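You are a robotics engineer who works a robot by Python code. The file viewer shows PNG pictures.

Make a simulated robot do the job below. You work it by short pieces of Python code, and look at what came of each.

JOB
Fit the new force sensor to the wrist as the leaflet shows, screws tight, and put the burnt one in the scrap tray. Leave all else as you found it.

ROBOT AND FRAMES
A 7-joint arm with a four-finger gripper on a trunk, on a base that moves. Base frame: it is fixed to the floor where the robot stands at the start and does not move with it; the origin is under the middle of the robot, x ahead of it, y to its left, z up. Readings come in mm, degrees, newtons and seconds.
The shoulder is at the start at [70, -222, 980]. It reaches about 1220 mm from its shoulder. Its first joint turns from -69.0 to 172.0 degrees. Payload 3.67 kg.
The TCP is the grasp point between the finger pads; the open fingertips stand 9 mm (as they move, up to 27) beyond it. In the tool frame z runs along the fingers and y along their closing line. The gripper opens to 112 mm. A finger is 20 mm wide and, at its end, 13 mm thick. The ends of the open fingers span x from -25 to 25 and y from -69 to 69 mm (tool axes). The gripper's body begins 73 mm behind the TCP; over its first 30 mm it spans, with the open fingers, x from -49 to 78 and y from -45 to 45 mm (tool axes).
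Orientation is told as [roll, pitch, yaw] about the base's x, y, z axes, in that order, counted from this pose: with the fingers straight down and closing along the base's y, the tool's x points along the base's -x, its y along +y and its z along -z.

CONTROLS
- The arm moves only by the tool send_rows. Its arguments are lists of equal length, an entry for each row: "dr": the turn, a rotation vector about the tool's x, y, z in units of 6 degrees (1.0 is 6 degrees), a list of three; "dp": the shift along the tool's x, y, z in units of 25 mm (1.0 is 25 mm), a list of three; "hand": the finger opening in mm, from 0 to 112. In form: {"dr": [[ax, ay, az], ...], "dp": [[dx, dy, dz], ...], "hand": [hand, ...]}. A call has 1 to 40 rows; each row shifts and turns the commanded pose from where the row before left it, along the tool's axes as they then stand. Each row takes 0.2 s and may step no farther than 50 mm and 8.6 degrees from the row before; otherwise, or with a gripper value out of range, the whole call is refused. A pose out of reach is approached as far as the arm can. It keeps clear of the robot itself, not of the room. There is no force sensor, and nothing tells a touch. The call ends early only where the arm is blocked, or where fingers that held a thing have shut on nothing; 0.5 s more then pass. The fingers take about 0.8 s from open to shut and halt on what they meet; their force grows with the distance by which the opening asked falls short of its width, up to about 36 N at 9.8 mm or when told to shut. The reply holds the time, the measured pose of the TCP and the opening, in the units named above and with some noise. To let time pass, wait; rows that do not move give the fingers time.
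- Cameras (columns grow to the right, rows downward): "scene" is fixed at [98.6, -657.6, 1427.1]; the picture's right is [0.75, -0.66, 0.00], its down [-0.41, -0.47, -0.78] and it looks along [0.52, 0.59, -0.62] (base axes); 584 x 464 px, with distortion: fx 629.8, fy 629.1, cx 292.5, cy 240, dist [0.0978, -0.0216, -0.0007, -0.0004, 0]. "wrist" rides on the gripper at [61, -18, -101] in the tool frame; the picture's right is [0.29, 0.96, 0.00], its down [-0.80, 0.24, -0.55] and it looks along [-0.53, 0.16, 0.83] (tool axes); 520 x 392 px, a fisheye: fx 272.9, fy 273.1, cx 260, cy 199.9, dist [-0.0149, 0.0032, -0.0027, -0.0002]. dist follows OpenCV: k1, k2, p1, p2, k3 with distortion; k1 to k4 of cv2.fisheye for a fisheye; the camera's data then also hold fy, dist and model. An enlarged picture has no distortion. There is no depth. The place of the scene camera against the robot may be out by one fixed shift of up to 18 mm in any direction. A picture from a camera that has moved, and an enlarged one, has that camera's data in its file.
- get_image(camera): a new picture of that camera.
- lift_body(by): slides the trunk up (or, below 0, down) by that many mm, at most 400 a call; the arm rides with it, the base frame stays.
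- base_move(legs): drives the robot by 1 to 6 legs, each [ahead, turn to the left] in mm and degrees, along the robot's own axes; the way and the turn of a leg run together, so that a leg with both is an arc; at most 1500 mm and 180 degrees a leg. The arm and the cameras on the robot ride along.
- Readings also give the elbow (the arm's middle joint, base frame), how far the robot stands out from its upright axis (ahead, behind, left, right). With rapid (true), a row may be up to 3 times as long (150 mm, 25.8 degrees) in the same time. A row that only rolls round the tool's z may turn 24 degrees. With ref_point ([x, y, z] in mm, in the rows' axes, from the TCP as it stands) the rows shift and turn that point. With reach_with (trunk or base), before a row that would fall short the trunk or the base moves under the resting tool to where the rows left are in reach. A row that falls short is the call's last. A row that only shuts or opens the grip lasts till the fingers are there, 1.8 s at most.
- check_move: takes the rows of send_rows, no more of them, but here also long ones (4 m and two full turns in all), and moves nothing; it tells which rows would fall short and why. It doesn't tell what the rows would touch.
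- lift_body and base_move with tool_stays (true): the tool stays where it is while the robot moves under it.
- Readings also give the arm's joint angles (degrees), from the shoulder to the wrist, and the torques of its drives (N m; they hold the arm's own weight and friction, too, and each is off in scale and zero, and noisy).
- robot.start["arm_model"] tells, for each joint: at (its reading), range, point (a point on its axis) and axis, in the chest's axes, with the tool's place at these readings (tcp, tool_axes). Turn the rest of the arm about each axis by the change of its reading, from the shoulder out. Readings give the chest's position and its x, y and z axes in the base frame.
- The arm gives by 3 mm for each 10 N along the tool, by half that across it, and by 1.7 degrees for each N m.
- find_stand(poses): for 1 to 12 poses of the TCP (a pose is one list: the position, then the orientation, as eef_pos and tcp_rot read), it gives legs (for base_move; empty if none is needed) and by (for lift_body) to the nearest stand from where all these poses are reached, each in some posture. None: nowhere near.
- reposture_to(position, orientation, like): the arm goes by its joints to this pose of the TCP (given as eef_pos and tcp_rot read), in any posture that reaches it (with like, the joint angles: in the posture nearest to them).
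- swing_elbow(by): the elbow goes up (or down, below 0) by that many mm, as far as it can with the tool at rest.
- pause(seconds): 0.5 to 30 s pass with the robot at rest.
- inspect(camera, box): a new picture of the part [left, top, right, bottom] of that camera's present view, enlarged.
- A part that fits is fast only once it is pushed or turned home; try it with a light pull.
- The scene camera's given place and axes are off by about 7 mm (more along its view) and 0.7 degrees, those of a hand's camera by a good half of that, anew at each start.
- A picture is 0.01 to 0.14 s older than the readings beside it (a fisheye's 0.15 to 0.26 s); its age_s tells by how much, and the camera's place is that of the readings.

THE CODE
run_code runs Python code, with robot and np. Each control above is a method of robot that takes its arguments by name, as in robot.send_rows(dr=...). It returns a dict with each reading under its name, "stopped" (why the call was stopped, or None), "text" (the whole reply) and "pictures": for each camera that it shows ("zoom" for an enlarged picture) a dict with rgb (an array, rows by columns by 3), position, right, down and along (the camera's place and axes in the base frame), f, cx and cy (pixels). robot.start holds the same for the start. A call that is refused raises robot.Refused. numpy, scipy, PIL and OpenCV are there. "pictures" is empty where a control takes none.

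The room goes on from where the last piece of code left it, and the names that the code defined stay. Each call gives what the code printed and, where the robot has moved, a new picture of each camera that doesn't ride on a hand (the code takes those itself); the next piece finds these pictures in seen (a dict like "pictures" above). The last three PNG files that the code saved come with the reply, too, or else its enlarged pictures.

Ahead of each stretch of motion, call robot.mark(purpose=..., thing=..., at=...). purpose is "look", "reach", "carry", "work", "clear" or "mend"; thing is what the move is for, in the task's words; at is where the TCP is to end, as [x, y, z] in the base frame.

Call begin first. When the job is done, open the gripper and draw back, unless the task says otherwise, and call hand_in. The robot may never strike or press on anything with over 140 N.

Request:
begin()

```text
The code runs in /workdir/runs/start0.
time: 0.0
eef_pos: [391.1, 369.0, 980.0]
tcp_rot: [0.0, -0.1, 0.0]
finger_gap: 112.0
joint angles: [118.0, -9.9, 94.9, 98.7, 117.2, 85.7, -71.2]
joint torques: [31.97, 10.85, 17.19, -9.56, 0.01, -0.5, 0.1]
elbow: [515.2, -96.6, 1223.5]
trunk travel left (down, up): [-428.0, 412.0]
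robot x, y, heading: [1.8, -1.0, -0.0]
stands out: [608.0, 280.0, 447.0, 300.0]
chest position: [-0.5, 0.2, 979.8]
chest axes: [[1.0, 0.0, -0.0002], [0.0, 1.0, 0.0], [0.0002, 0.0, 1.0]]
at 0 s; pictures: scene
```

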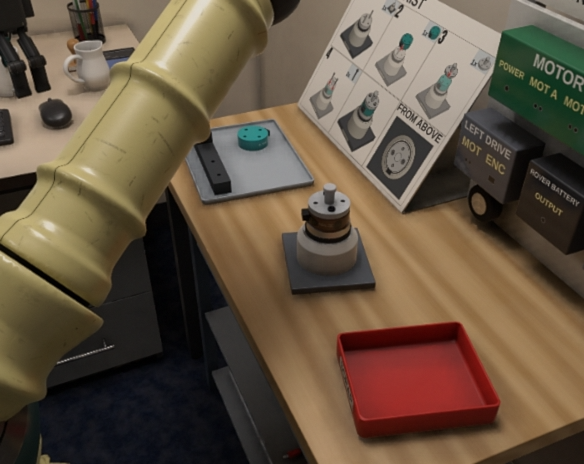

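```python
print(robot.start.keys())
print(robot.start['arm_model'])
print(robot.start['text'])
from PIL import Image
def save(p,name,scale=1):
    im=Image.fromarray(np.asarray(p['rgb']).astype(np.uint8))
    if scale!=1: im=im.resize((int(im.width*scale),int(im.height*scale)),Image.LANCZOS)
    im.save(name)
r=robot.inspect(camera='scene',box=[290,0,520,220]); save(r['pictures']['zoom'],'a.png'); print(r['pictures']['zoom']['rgb'].shape, {k:v for k,v in r['pictures']['zoom'].items() if k!='rgb'})
r=robot.inspect(camera='scene',box=[270,170,390,300]); save(r['pictures']['zoom'],'b.png')
r=robot.inspect(camera='scene',box=[180,105,320,215]); save(r['pictures']['zoom'],'c.png')
```

```text
dict_keys(['stopped', 'text', 'time', 'eef_pos', 'tcp_rot', 'finger_gap', 'joint angles', 'joint torques', 'elbow', 'trunk travel left (down, up)', 'robot x, y, heading', 'stands out', 'chest position', 'chest axes', 'pictures', 'arm_model'])
{'at': [118.0, -9.93, 94.93, 98.69, 117.22, 85.71, -71.2], 'range': [[-66.0, 170.0], [-23.0, 147.0], [-147.0, 147.0], [2.0, 144.0], [-164.0, 164.0], [-115.0, 115.0], [-172.0, 172.0]], 'point': [[69.8, -136.2, 0.1], [69.8, -221.5, 0.1], [205.5, -194.6, 72.3], [515.0, -95.9, 240.5], [496.0, 60.8, 245.7], [391.2, 368.9, 221.3], [391.2, 368.9, 166.3]], 'axis': [[0.0, -1.0, 0.0], [0.4696, 0.0, -0.8829], [0.8696, 0.1725, 0.4626], [-0.4548, -0.0846, 0.8866], [-0.3213, 0.944, -0.0747], [-0.9467, -0.3222, -0.0005], [0.0004, 0.0003, -1.0]], 'slides': [False, False, False, False, False, False, False], 'tcp': [391.3, 369.0, -0.2], 'tool_axes': [[-1.0, 0.0001, -0.0004], [0.0001, 1.0, 0.0003], [0.0004, 0.0003, -1.0]]}
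time: 0.0
eef_pos: [391.1, 369.0, 980.0]
tcp_rot: [0.0, -0.1, 0.0]
finger_gap: 112.0
joint angles: [118.0, -9.9, 94.9, 98.7, 117.2, 85.7, -71.2]
joint torques: [31.97, 10.85, 17.19, -9.56, 0.01, -0.5, 0.1]
elbow: [515.2, -96.6, 1223.5]
trunk travel left (down, up): [-428.0, 412.0]
robot x, y, heading: [1.8, -1.0, -0.0]
stands out: [608.0, 280.0, 447.0, 300.0]
chest position: [-0.5, 0.2, 979.8]
chest axes: [[1.0, 0.0, -0.0002], [0.0, 1.0, 0.0], [0.0002, 0.0, 1.0]]
(462, 584, 3) {'position': array([  98.6, -657.6, 1427.1]), 'right': array([ 0.7481, -0.6636,  0.    ]), 'down': array([-0.4126, -0.4651, -0.7832]), 'along': array([ 0.5197,  0.5859, -0.6217]), 'f': 1339.8, 'cx': 55.4, 'cy': 503.8, 'age_s': 0.035}
at 0 s; pictures: a.png, b.png, c.png
```

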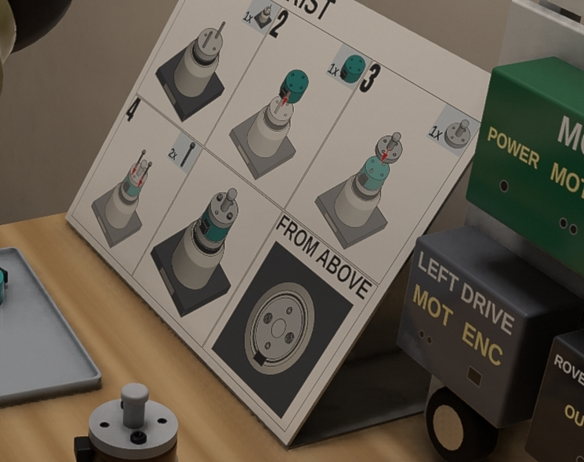

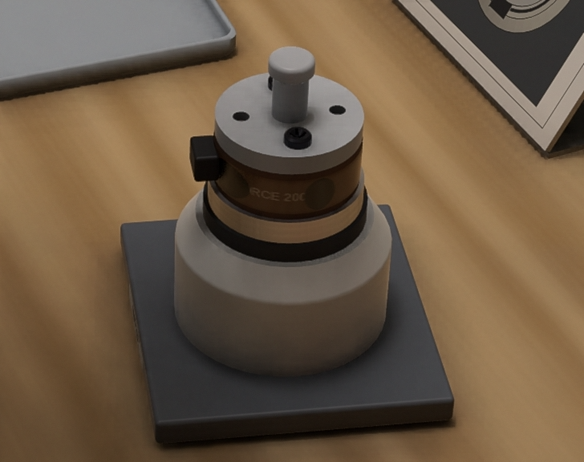

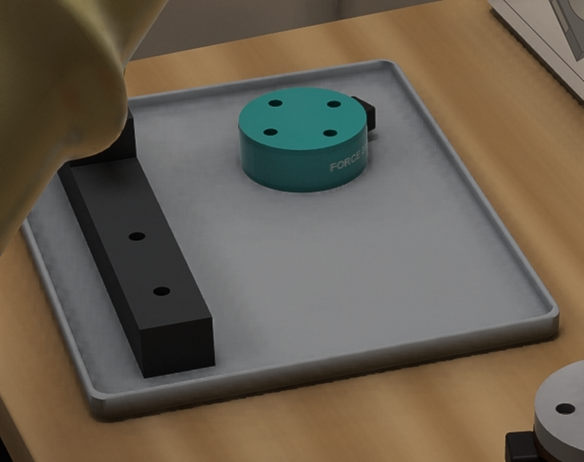

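```python
def zoom(box,name,cam='scene'):
    r=robot.inspect(camera=cam,box=box); p=r['pictures']['zoom']
    if name: save(p,name)
    return p
def mosaic(ps,name,cols=2):
    h,w=ps[0]['rgb'].shape[:2]
    rows=(len(ps)+cols-1)//cols
    M=Image.new('RGB',(w*cols,h*rows))
    for i,p in enumerate(ps): M.paste(Image.fromarray(p['rgb'].astype(np.uint8)),((i%cols)*w,(i//cols)*h))
    M.save(name)
mosaic([zoom(b,None) for b in ([325,0,410,65],[365,15,450,95])],'a.png')
mosaic([zoom(b,None) for b in ([405,45,495,125],[295,55,375,125])],'b.png')
mosaic([zoom(b,None) for b in ([325,82,400,155],[360,115,445,205])],'c.png')
```

```text
at 0 s; pictures: a.png, b.png, c.png
```

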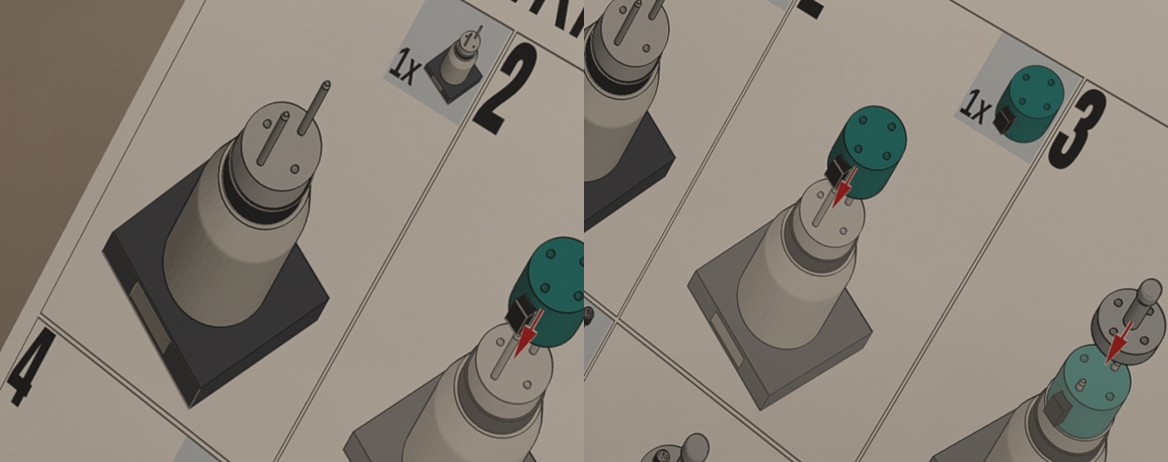

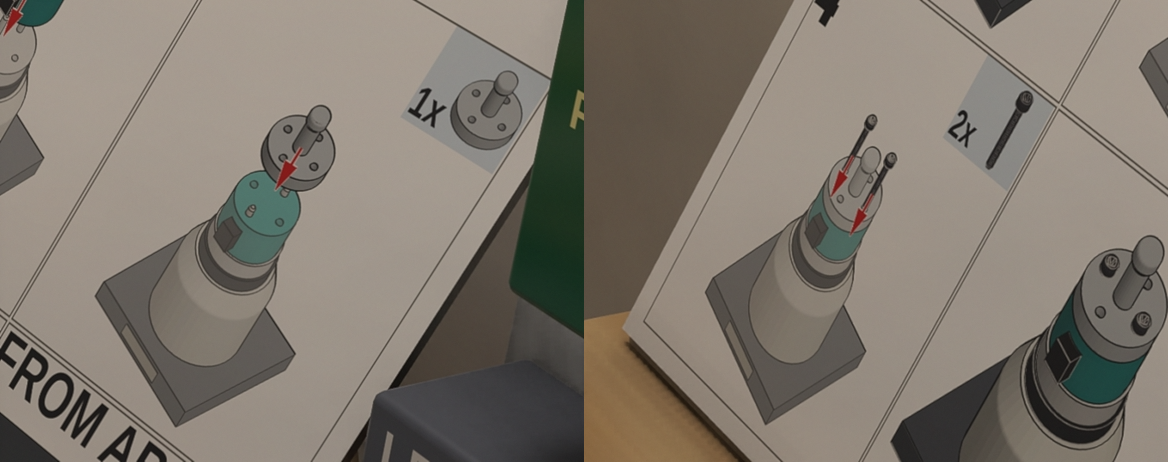

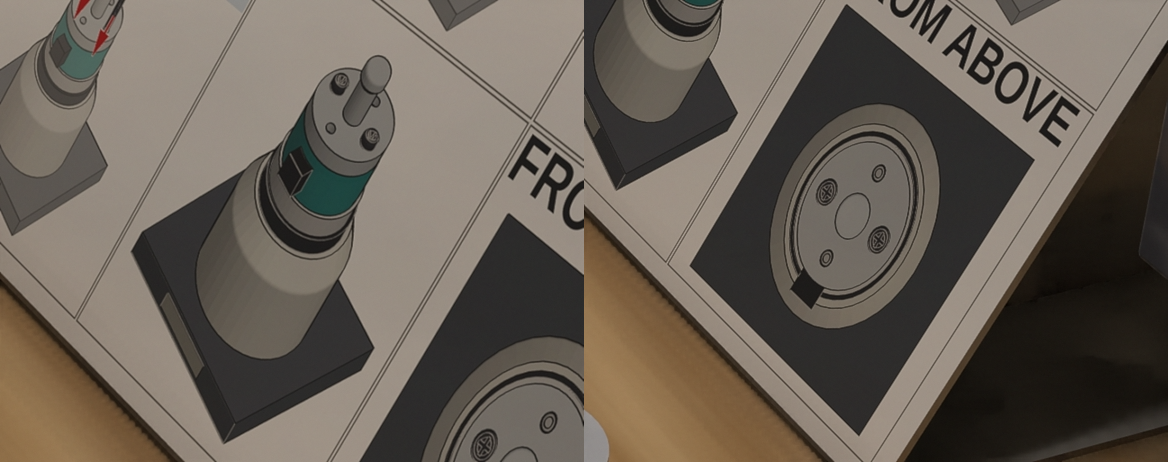

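```python
r=robot.get_image(camera='wrist'); p=r['pictures']['wrist']; save(p,'a.png',2); print({k:v for k,v in p.items() if k!='rgb'})
r=robot.get_image(camera='scene'); p=r['pictures']['scene']; save(p,'b.png',2); print({k:v for k,v in p.items() if k!='rgb'})
S0=p
zoom([320,300,520,460],'c.png');
```

```text
{'position': array([ 329. ,  352.3, 1082. ]), 'right': array([-0.2867,  0.958 ,  0.002 ]), 'down': array([0.7976, 0.2376, 0.5544]), 'along': array([ 0.5307,  0.1605, -0.8322]), 'f': 272.9, 'cx': 260.0, 'cy': 199.9, 'fy': 273.1, 'dist': array([-0.0149,  0.0032, -0.0027, -0.0002]), 'model': 'fisheye', 'age_s': 0.189}
{'position': array([  98.6, -657.6, 1427.1]), 'right': array([ 0.7481, -0.6636,  0.    ]), 'down': array([-0.4126, -0.4651, -0.7832]), 'along': array([ 0.5197,  0.5859, -0.6217]), 'f': 629.8, 'cx': 292.5, 'cy': 240.0, 'fy': 629.1, 'dist': array([ 0.0978, -0.0216, -0.0007, -0.0004,  0.    ]), 'model': 'radial', 'age_s': 0.035}
at 0 s; pictures: a.png, b.png, c.png
```

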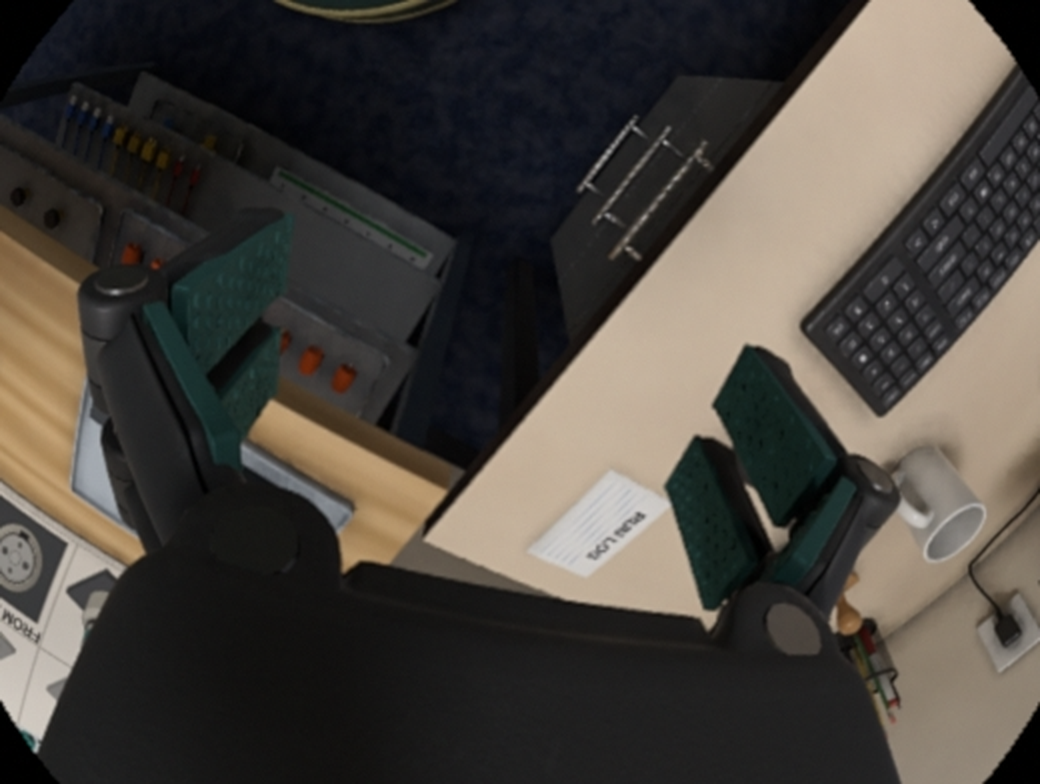

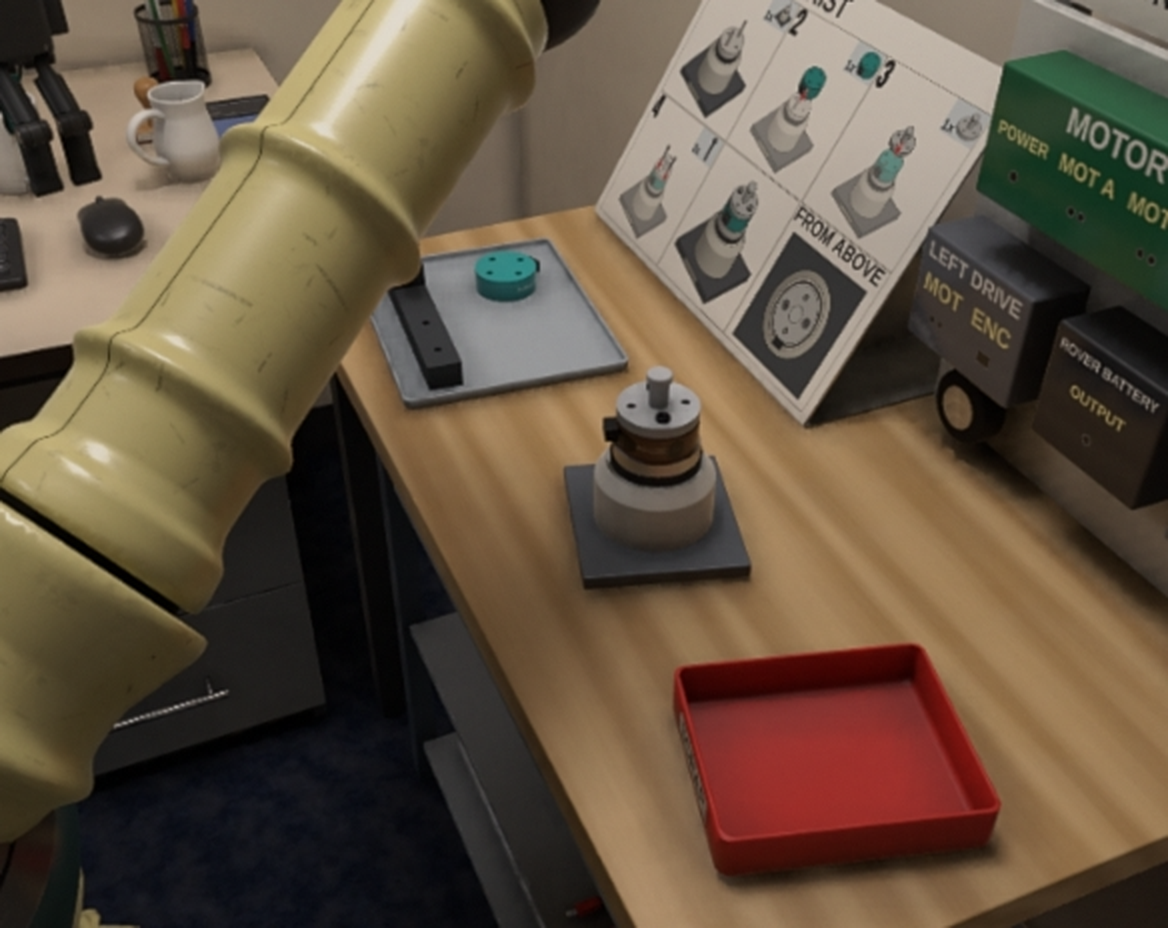

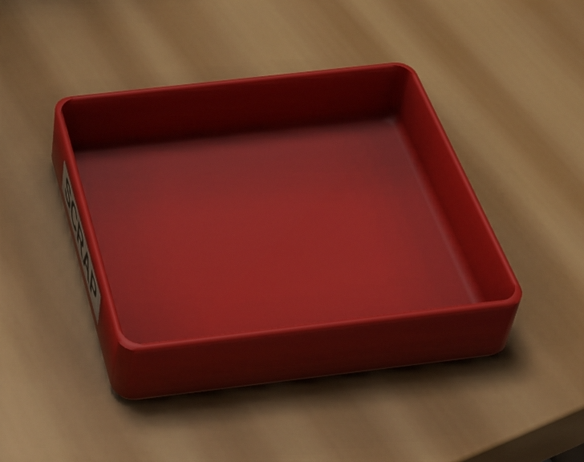

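```python
import cv2
from scipy.spatial.transform import Rotation as Rot
from scipy.optimize import least_squares
np.set_printoptions(precision=2,suppress=True,linewidth=160)
def Kof(p): return np.array([[p['f'],0,p['cx']],[0,p.get('fy',p['f']),p['cy']],[0,0,1.]])
def Rcam(p): return np.array([p['right'],p['down'],p['along']],float).T
def ray(p,uv):
    uv=np.array(uv,float).reshape(-1,1,2); K=Kof(p)
    m=p.get('model')
    if m=='fisheye': n=cv2.fisheye.undistortPoints(uv,K,np.array(p['dist'],float))
    elif m=='radial': n=cv2.undistortPoints(uv,K,np.array(p['dist'],float))
    else: n=cv2.undistortPoints(uv,K,None)
    n=n.reshape(-1,2); d=np.c_[n,np.ones(len(n))]@Rcam(p).T
    d/=np.linalg.norm(d,axis=1)[:,None]
    return d[0] if len(d)==1 else d
def proj(p,X):
    X=np.array(X,float).reshape(-1,3); c=(X-p['position'])@Rcam(p); K=Kof(p); m=p.get('model')
    z=np.zeros(3)
    if m=='fisheye': u,_=cv2.fisheye.projectPoints(c.reshape(-1,1,3),z,z,K,np.array(p['dist'],float))
    elif m=='radial': u,_=cv2.projectPoints(c,z,z,K,np.array(p['dist'],float))
    else: u,_=cv2.projectPoints(c,z,z,K,None)
    u=u.reshape(-1,2); return u[0] if len(u)==1 else u
def onz(p,uv,z):
    d=ray(p,uv); o=np.array(p['position'],float)
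    if d.ndim==1: return o+d*(z-o[2])/d[2]
    return o+d*((z-o[2])/d[:,2])[:,None]
def tri(obs):
    A=np.zeros((3,3));b=np.zeros(3);L=[]
    for p,uv in obs:
        d=ray(p,uv);M=np.eye(3)-np.outer(d,d);A+=M;b+=M@p['position'];L.append((M,p['position']))
    X=np.linalg.solve(A,b); return X,[round(float(np.linalg.norm(M@(X-o))),2) for M,o in L]
W0=robot.get_image(camera='wrist')['pictures']['wrist']
print(tri([(S0,(627/2,362/2)),(W0,(72/2,490/2))]))
print(tri([(S0,(797/2,313/2)),(W0,(14/2,557/2))]))
for z in (700,730,760):
  print(z)
  for n,uv in dict(t1=(549,241),t2=(627,362),t3=(410,402),b1=(584,586),b2=(749,574),b3=(565,470),sens=(506,285),red=(835,790),e1=(340,362),e2=(630,926)).items(): print(n,onz(S0,np.array(uv)/2,z))
  print(onz(W0,(352/2,510/2),z),onz(W0,(72/2,490/2),z))
zoom([0,150,240,330],'a.png','wrist');
zoom([175,120,235,170],'b.png');
zoom([0,0,130,110],'c.png');
```

```text
(array([741.84,  17.86, 808.29]), [10.37, 10.37])
(array([845.23, -82.73, 860.45]), [11.07, 11.07])
700
t1 [983.8  406.19 700.  ]
t2 [872.03 147.78 700.  ]
t3 [658.61 238.62 700.  ]
b1 [610.75 -78.94 700.  ]
b2 [ 725.24 -160.5   700.  ]
b3 [702.4   51.37 700.  ]
sens [877.96 357.85 700.  ]
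red [ 604.88 -351.99  700.  ]
e1 [646.48 346.66 700.  ]
e2 [ 424.31 -333.63  700.  ]
[752.08 299.55 700.  ] [ 879.97 -102.57  700.  ]
730
t1 [947.27 362.3  730.  ]
t2 [840.12 114.55 730.  ]
t3 [635.5  201.64 730.  ]
b1 [ 589.62 -102.82  730.  ]
b2 [ 699.39 -181.01  730.  ]
b3 [677.48  22.12 730.  ]
sens [845.8  315.95 730.  ]
red [ 584.  -364.6  730. ]
e1 [623.87 305.23 730.  ]
e2 [ 410.88 -346.99  730.  ]
[718.85 303.69 730.  ] [836.7  -66.85 730.  ]
760
t1 [910.75 318.4  760.  ]
t2 [808.21  81.32 760.  ]
t3 [612.39 164.67 760.  ]
b1 [ 568.49 -126.69  760.  ]
b2 [ 673.53 -201.52  760.  ]
b3 [652.57  -7.13 760.  ]
sens [813.65 274.05 760.  ]
red [ 563.11 -377.21  760.  ]
e1 [601.27 263.79 760.  ]
e2 [ 397.44 -360.36  760.  ]
[685.63 307.84 760.  ] [793.43 -31.13 760.  ]
at 0 s; pictures: a.png, b.png, c.png
```

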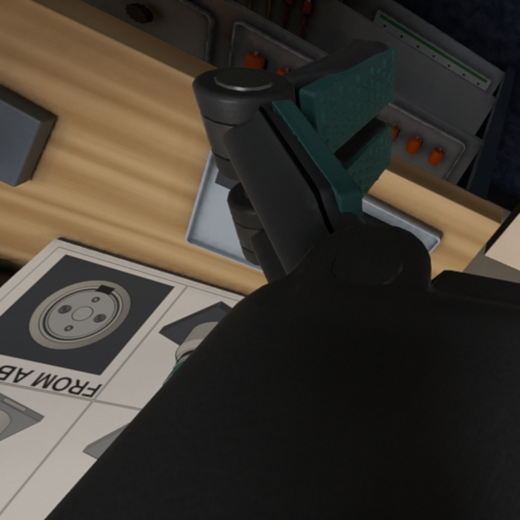

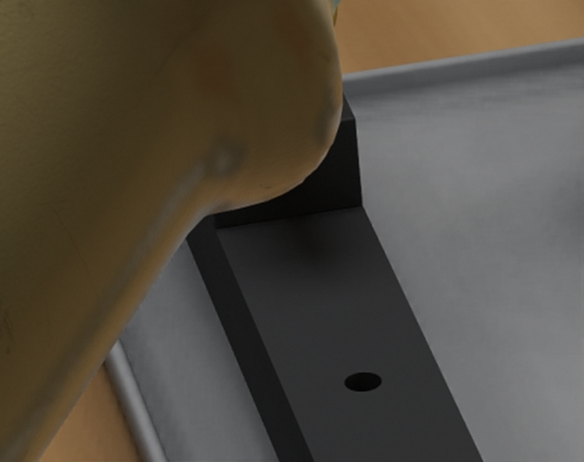

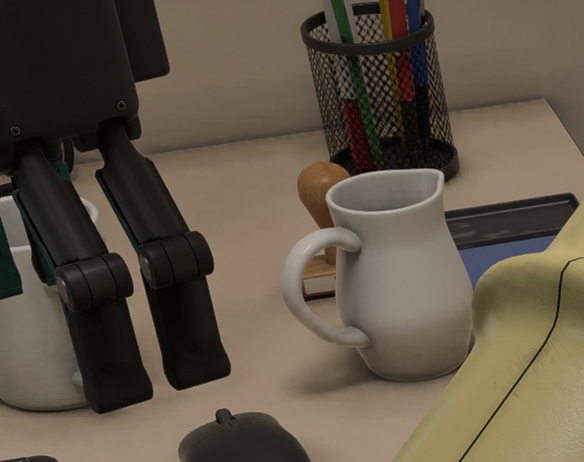

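```python
R0=np.diag([-1.,1,-1])
def Rrpy(rpy): return Rot.from_euler('xyz',rpy,degrees=True).as_matrix()@R0
def rpy_of(R): return Rot.from_matrix(R@R0.T).as_euler('xyz',degrees=True)
def Ryaw(y): return Rrpy([0,0,y])
class St: pass
st=St(); st.p=np.array([391.2,369.0,980.0]); st.R=Ryaw(0); st.yaw=0.; st.hand=112.; st.last=robot.start
def rows_for(poses,p=None,R=None):
    p=st.p.copy() if p is None else p; R=st.R.copy() if R is None else R
    dp=[];dr=[];h=[]
    for P,Q,H in poses:
        dp.append((R.T@(P-p)/25).tolist()); dr.append((Rot.from_matrix(R.T@Q).as_rotvec(degrees=True)/6).tolist()); h.append(float(H)); p=np.array(P,float);R=Q
    return dict(dr=dr,dp=dp,hand=h)
def brief(r):
    print('t',r['time'],'pos',r['eef_pos'],'rot',r['tcp_rot'],'gap',r['finger_gap'],'stop',r['stopped'],'\n  q',r['joint angles'],'tq',r['joint torques'],'elbow',r['elbow'],'chest',r['chest position'])
def plan(way,v=40.,w=8.,ease=True,blend=25.):
    """way: list of (xyz,yaw,hand). Returns list of (P,yaw,hand) rows with rounded corners."""
    pts=[np.r_[st.p,st.yaw,st.hand]]
    for P,y,h in way: pts.append(np.r_[P, pts[-1][3] if y is None else y, pts[-1][4] if h is None else h])
    pts=np.array(pts,float); dense=[pts[0]]
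    for i in range(1,len(pts)):
        a,b=pts[i-1],pts[i]
        if i<len(pts)-1 and blend>0:
            c=pts[i+1]; la=np.linalg.norm((b-a)[:3])+1e-9; lc=np.linalg.norm((c-b)[:3])+1e-9; d=min(blend,la*.45,lc*.45)
            s=b+(a-b)*d/la; e=b+(c-b)*d/lc
            for t in np.linspace(0,1,12): dense.append((1-t)**2*s+2*t*(1-t)*b+t*t*e)
        else: dense.append(b)
    dense=np.array(dense); d=np.diff(dense,axis=0)
    cost=np.maximum(np.linalg.norm(d[:,:3],axis=1)/v,np.abs(d[:,3])/w)+1e-9; s=np.r_[0,np.cumsum(cost)]
    T=s[-1]
    if ease and T>1.5:
        n=int(np.ceil(T+1.3)); wts=np.ones(n); wts[0]=.55; wts[-1]=.35; wts[-2]=min(wts[-2],.8)
    else: n=max(1,int(np.ceil(T-1e-6))); wts=np.ones(n)
    u=np.cumsum(wts)/wts.sum()*T
    out=np.array([np.interp(u,s,dense[:,k]) for k in range(5)]).T
    return [(o[:3],o[3],o[4]) for o in out]
st.tilt=np.eye(3)
def Rof(y): return Ryaw(y)@st.tilt
def run(rows,quiet=False,**kw):
    for i in range(0,len(rows),40):
        ch=rows[i:i+40]
        r=robot.send_rows(**rows_for([(P,Rof(y),h) for P,y,h in ch]),**kw)
        st.last=r; st.p=np.array(ch[-1][0],float); st.yaw=ch[-1][1]; st.R=Rof(st.yaw); st.hand=ch[-1][2]
        if r['stopped']:
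            print('STOPPED',r['text']); break
    if not quiet: brief(r); print('  cmd',st.p,round(st.yaw,2))
    return r
def check(rows):
    r=robot.check_move(**rows_for([(P,Rof(y),h) for P,y,h in rows[:40]])); print(r['text']); return r
z=795
for n,uv,dz in (('blk',(408,280),25),('h1',(426,323),25),('h2',(437,349),25),('sens',(506,265),22),('red',(835,790),0),('b1',(584,586),0),('b2',(749,574),0),('b3',(565,467),8),('plate',(658,407),110)): print(n,onz(S0,np.array(uv)/2,z+dz))
rows=plan([((520,250,1085),-18,112)]); print(len(rows)); check(rows)
zoom([195,95,235,150],'a.png');
```

```text
blk [684.41 259.85 820.  ]
h1 [650.8  184.44 820.  ]
h2 [632.11 142.25 820.  ]
sens [777.23 225.11 817.  ]
red [ 538.74 -391.92  795.  ]
b1 [ 543.84 -154.55  795.  ]
b2 [ 643.37 -225.45  795.  ]
b3 [619.44 -46.08 803.  ]
plate [ 630.35 -137.19  905.  ]
7
every row is in reach
at 0 s; pictures: scene, a.png
```

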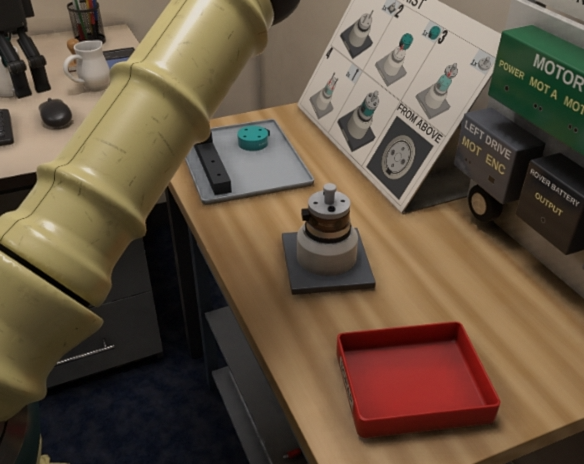

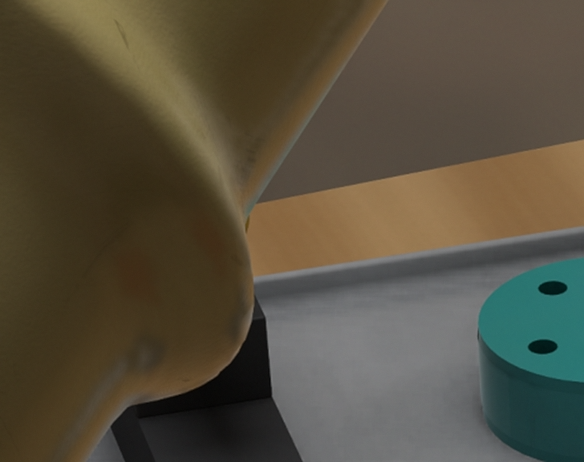

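```python
robot.mark(purpose='reach',thing='screwdriver',at=[560,310,1075])
run(plan([((560,310,1075),-20,100)]))
VIEWS={}
def snap(name,file=None,scale=2):
    r=robot.get_image(camera='wrist'); p=r['pictures']['wrist']; p['r']={k:v for k,v in r.items() if k!='pictures'}; p['cmd']=(st.p.copy(),st.R.copy()); VIEWS[name]=p
    if file: save(p,file,scale)
    return p
snap('v1','a.png');
```

```text
t 2.0 pos [558.8, 309.4, 1076.1] rot [0.1, -0.1, -20.0] gap 101.0 stop None 
  q [120.3, -2.0, 93.1, 84.8, 119.9, 94.1, -71.3] tq [37.69, 8.97, 16.54, -10.14, -0.01, -0.56, 0.24] elbow [517.8, -167.7, 1243.9] chest [-0.6, 0.2, 979.8]
  cmd [ 560.  310. 1075.] -20.0
at 2 s; pictures: scene, a.png
```

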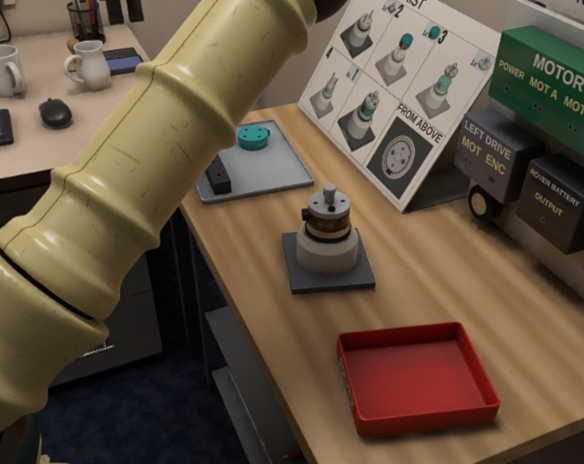

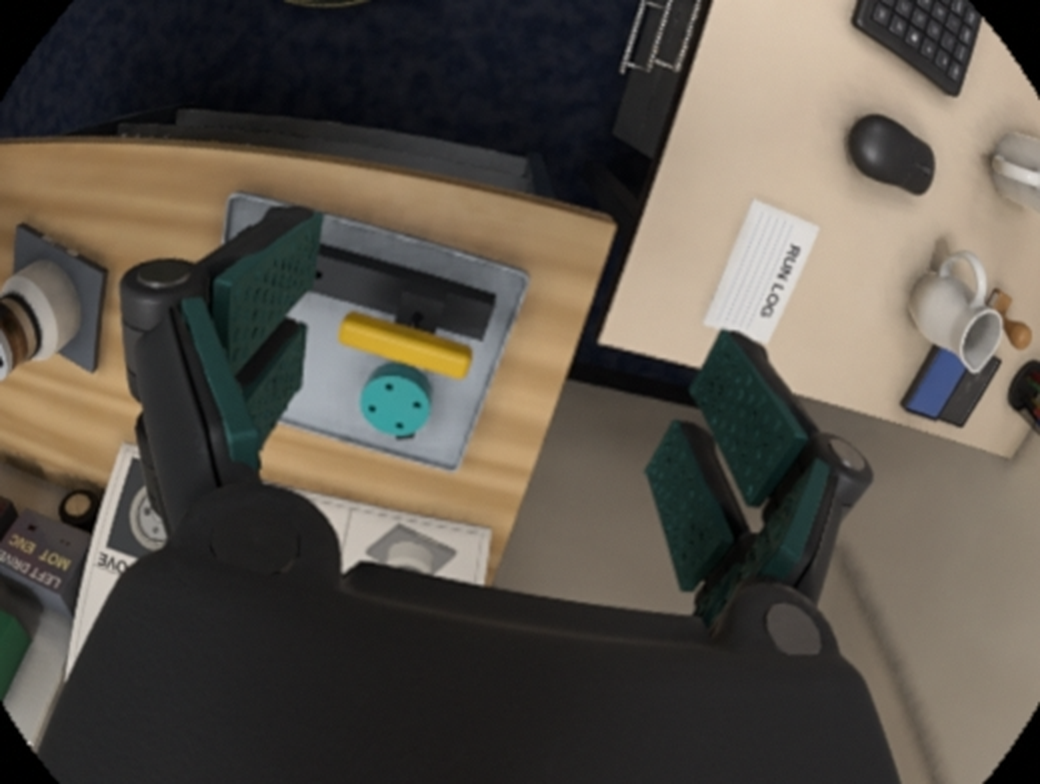

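```python
def wz(name,box,file=None):
    r=robot.inspect(camera='wrist',box=[int(round(b)) for b in box]); p=r['pictures']['zoom']; p['r']={k:v for k,v in r.items() if k!='pictures'}; p['cmd']=(st.p.copy(),st.R.copy()); VIEWS[name]=p
    if file: save(p,file,2)
    return p
p=wz('v1a',[155,115,255,225],'a.png'); print({k:v for k,v in p.items() if k!='rgb'})
wz('v1b',[0,105,90,205],'b.png');
wz('v1c',[100,80,280,250],'c.png');
print(VIEWS['v1']['r'])
```

```text
{'position': array([ 494.5,  314.6, 1177.1]), 'right': array([0.06, 1.  , 0.  ]), 'down': array([ 0.83, -0.05,  0.55]), 'along': array([ 0.55, -0.03, -0.83]), 'f': 1188.3, 'cx': 521.0, 'cy': 404.4, 'age_s': 0.192, 'r': {'stopped': None, 'text': '4.35 times; it has an f, cx and cy of its own', '4.35 times; it has an f, cx and cy of its own': ''}, 'cmd': (array([ 560.,  310., 1075.]), array([[-0.94,  0.34,  0.  ],
       [ 0.34,  0.94,  0.  ],
       [ 0.  ,  0.  , -1.  ]]))}
{'stopped': None, 'text': 'taken', 'taken': ''}
at 2 s; pictures: a.png, b.png, c.png
```

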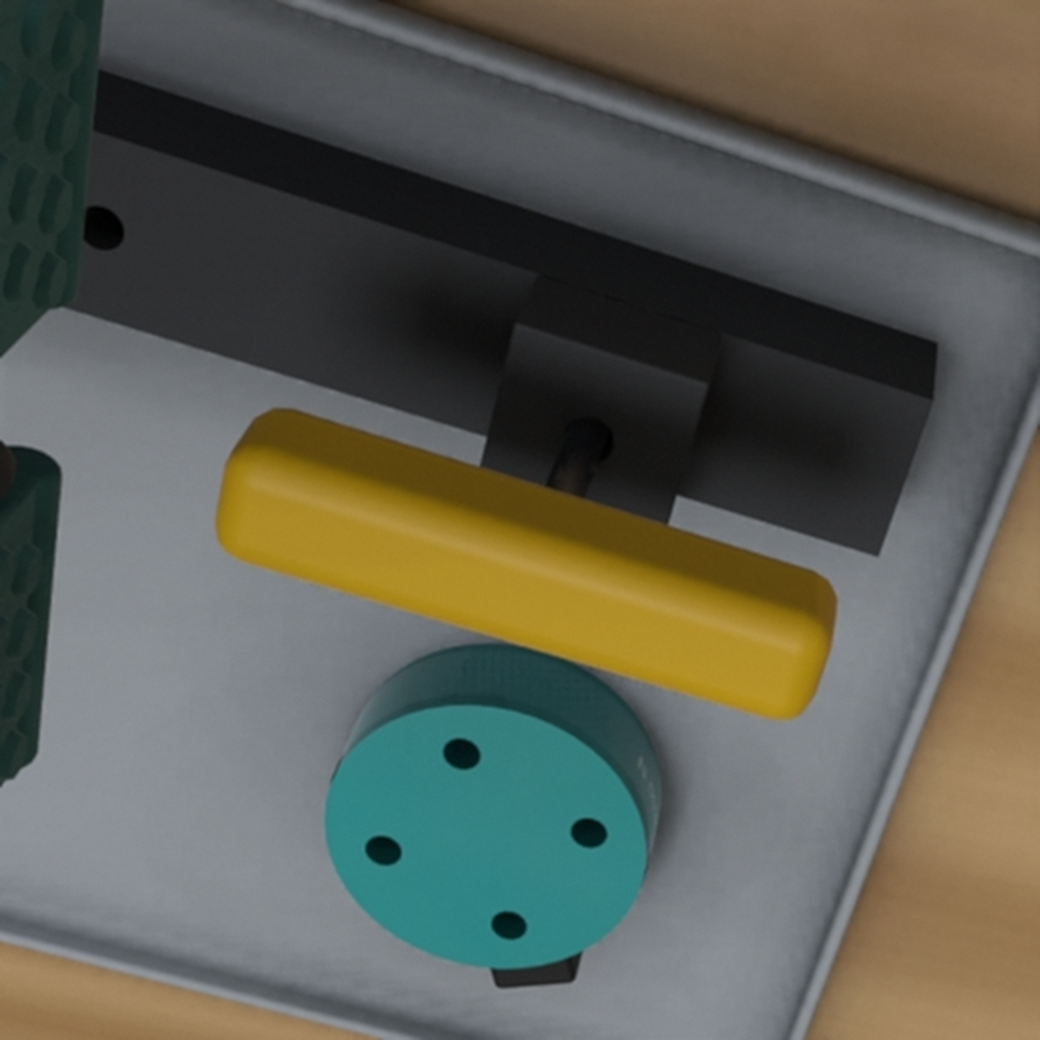

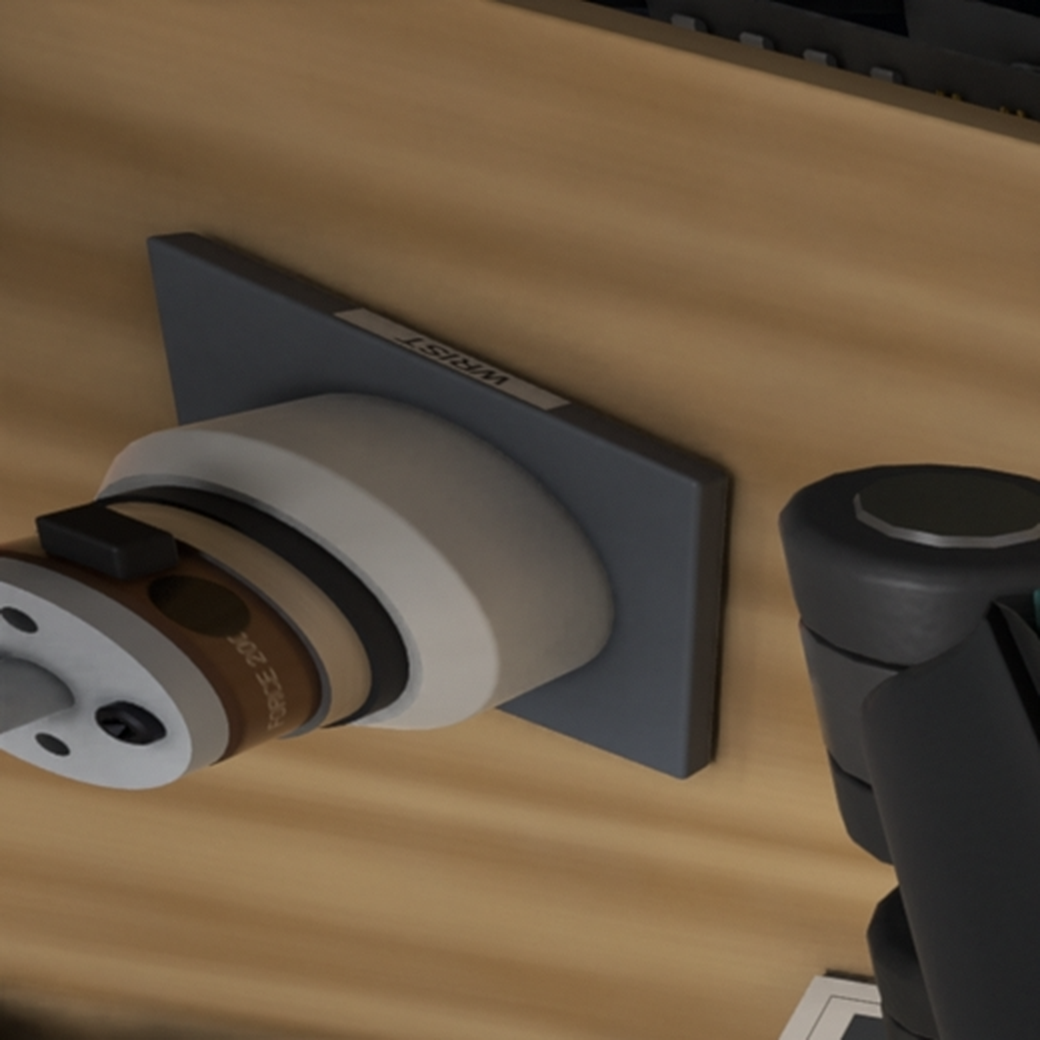

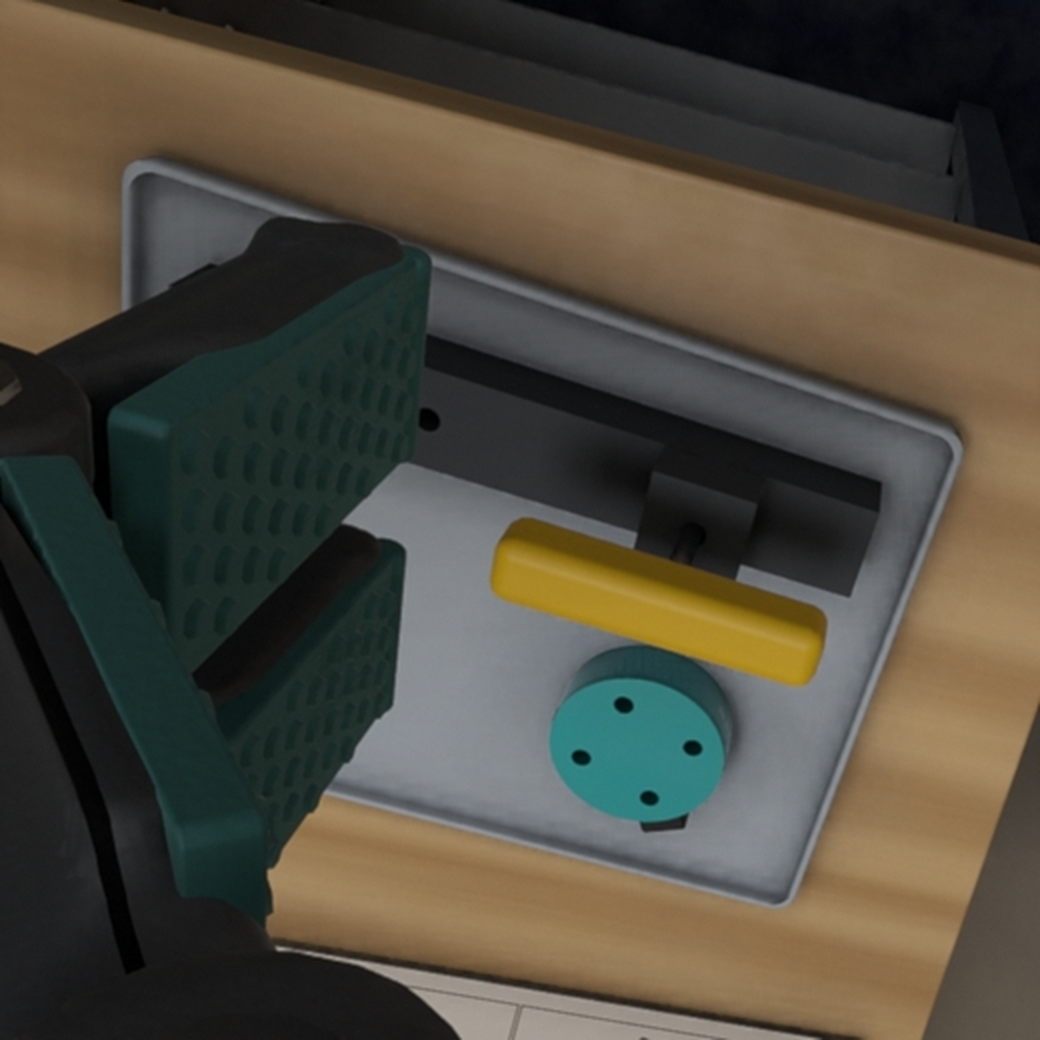

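```python
def campose(n=12):
    P=[];Rs=[]
    for i in range(n):
        p=robot.get_image(camera='wrist')['pictures']['wrist']; P.append(p['position']); Rs.append(Rcam(p))
    P=np.array(P); RR=Rot.from_matrix(Rs); m=RR.mean()
    return P.mean(0),m.as_matrix(),P.std(0),(m.inv()*RR).as_rotvec(degrees=True).std(0)
import time; t=time.time(); c=campose(); print(c,time.time()-t)
v1=VIEWS['v1'];v1a=VIEWS['v1a'];v1b=VIEWS['v1b'];v1c=VIEWS['v1c']
print(tri([(W0,(352/2,510/2)),(v1,(527/2,273/2))]))
print(tri([(W0,(423/2,540/2)),(v1,(599/2,343/2))]))
print(tri([(S0,(426/2,323/2)),(v1a,(102/2,228/2))]))
print(tri([(S0,(506/2,265/2)),(v1a,(486/2,842/2))]))
print(tri([(S0,(565/2,467/2)),(v1b,(703/2,482/2))]))
for z in (810,830,850,870): print(z,onz(v1a,np.array([(589,440),(516,322),(708,381),(930,398),(878,554),(102,228),(486,842)])/2,z))
```

```text
(array([ 494.5,  314.6, 1177.1]), array([[ 0.06,  0.83,  0.55],
       [ 1.  , -0.05, -0.03],
       [ 0.  ,  0.55, -0.83]]), array([0., 0., 0.]), array([0., 0., 0.])) 3.411001443862915
(array([631.77, 313.68, 808.44]), [0.87, 0.87])
(array([729.6 , 375.6 , 736.74]), [0.57, 0.57])
(array([623.66, 162.69, 833.06]), [12.27, 12.27])
(array([743.68, 198.26, 829.31]), [13.8, 13.8])
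(array([595.53, -59.38, 814.13]), [11.82, 11.82])
810 [[660.1  229.91 810.  ]
 [638.59 221.42 810.  ]
 [650.67 251.31 810.  ]
 [655.81 287.78 810.  ]
 [684.32 276.39 810.  ]
 [619.09 158.38 810.  ]
 [740.36 197.4  810.  ]]
830 [[651.08 234.53 830.  ]
 [630.74 226.5  830.  ]
 [642.16 254.76 830.  ]
 [647.02 289.24 830.  ]
 [673.98 278.47 830.  ]
 [612.31 166.89 830.  ]
 [726.96 203.78 830.  ]]
850 [[642.06 239.14 850.  ]
 [622.89 231.57 850.  ]
 [633.65 258.21 850.  ]
 [638.23 290.7  850.  ]
 [663.64 280.55 850.  ]
 [605.52 175.4  850.  ]
 [713.57 210.17 850.  ]]
870 [[633.03 243.76 870.  ]
 [615.04 236.65 870.  ]
 [625.14 261.66 870.  ]
 [629.44 292.16 870.  ]
 [653.3  282.63 870.  ]
 [598.73 183.92 870.  ]
 [700.17 216.55 870.  ]]
at 2 s; pictures: none, as the robot has not moved
```

```python
for z in (890,910,930): print(z,onz(v1a,np.array([(520,590),(226,510),(815,665)])/2,z))
robot.mark(purpose='reach',thing='screwdriver',at=[642,239,985])
run(plan([((642,239,985),-113,70)]))
snap('v2','a.png');
```

```text
890 [[645.63 235.34 890.  ]
 [631.34 198.24 890.  ]
 [659.76 274.3  890.  ]]
910 [[635.11 240.86 910.  ]
 [621.81 206.35 910.  ]
 [648.24 277.11 910.  ]]
930 [[624.58 246.38 930.  ]
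 [612.28 214.45 930.  ]
 [636.73 279.91 930.  ]]
t 5.0 pos [641.9, 238.2, 985.8] rot [-0.3, -0.2, -113.1] gap 70.0 stop None 
  q [125.4, 3.2, 73.4, 88.3, 126.7, 79.5, 9.2] tq [39.84, 8.27, 15.66, -12.63, 0.1, -0.45, 0.1] elbow [500.7, -214.3, 1272.3] chest [-0.4, -0.0, 979.8]
  cmd [642. 239. 985.] -113.0
at 5 s; pictures: scene, a.png
```

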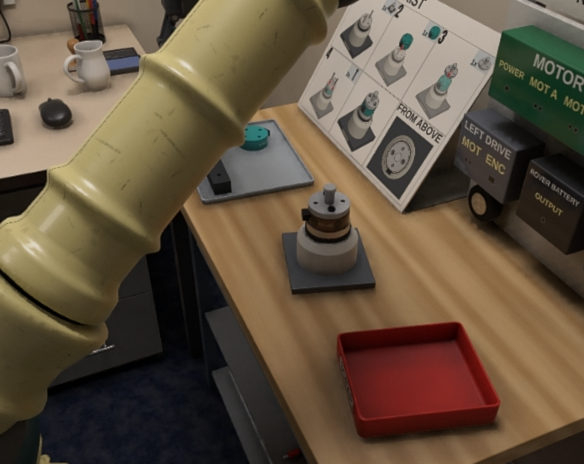

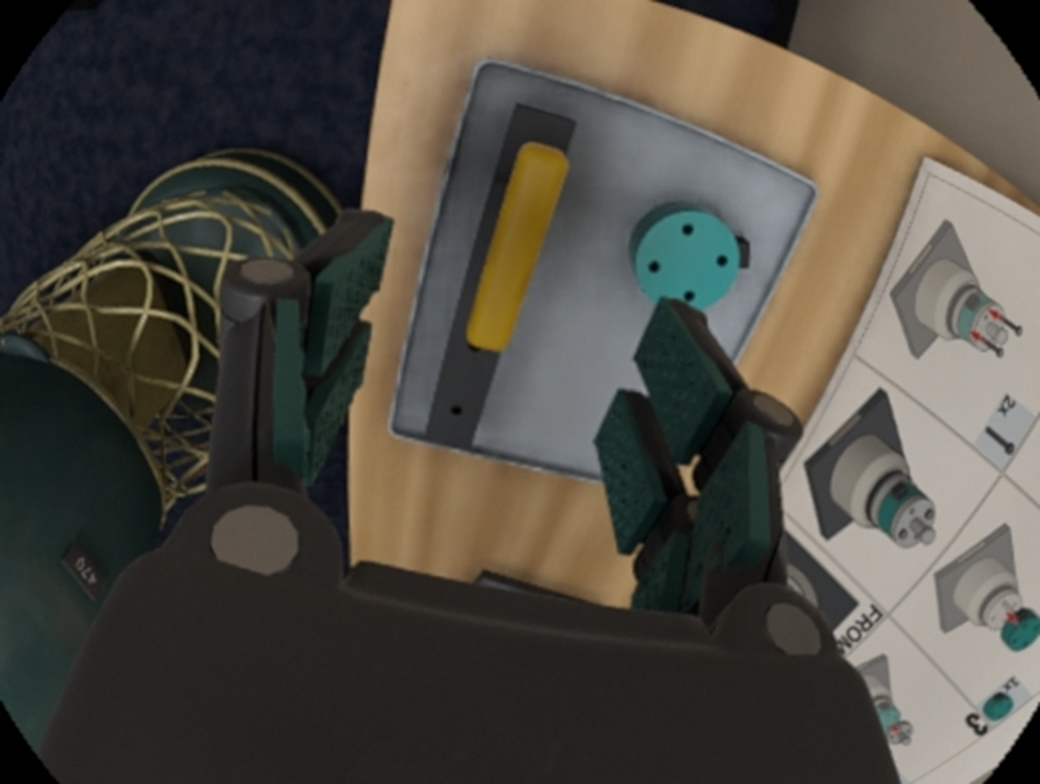

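```python
wz('v2a',[195,40,325,185],'a.png');
wz('v2b',[300,85,390,170],'b.png');
wz('v2c',[185,150,275,240],'c.png');
```

```text
at 5 s; pictures: a.png, b.png, c.png
```

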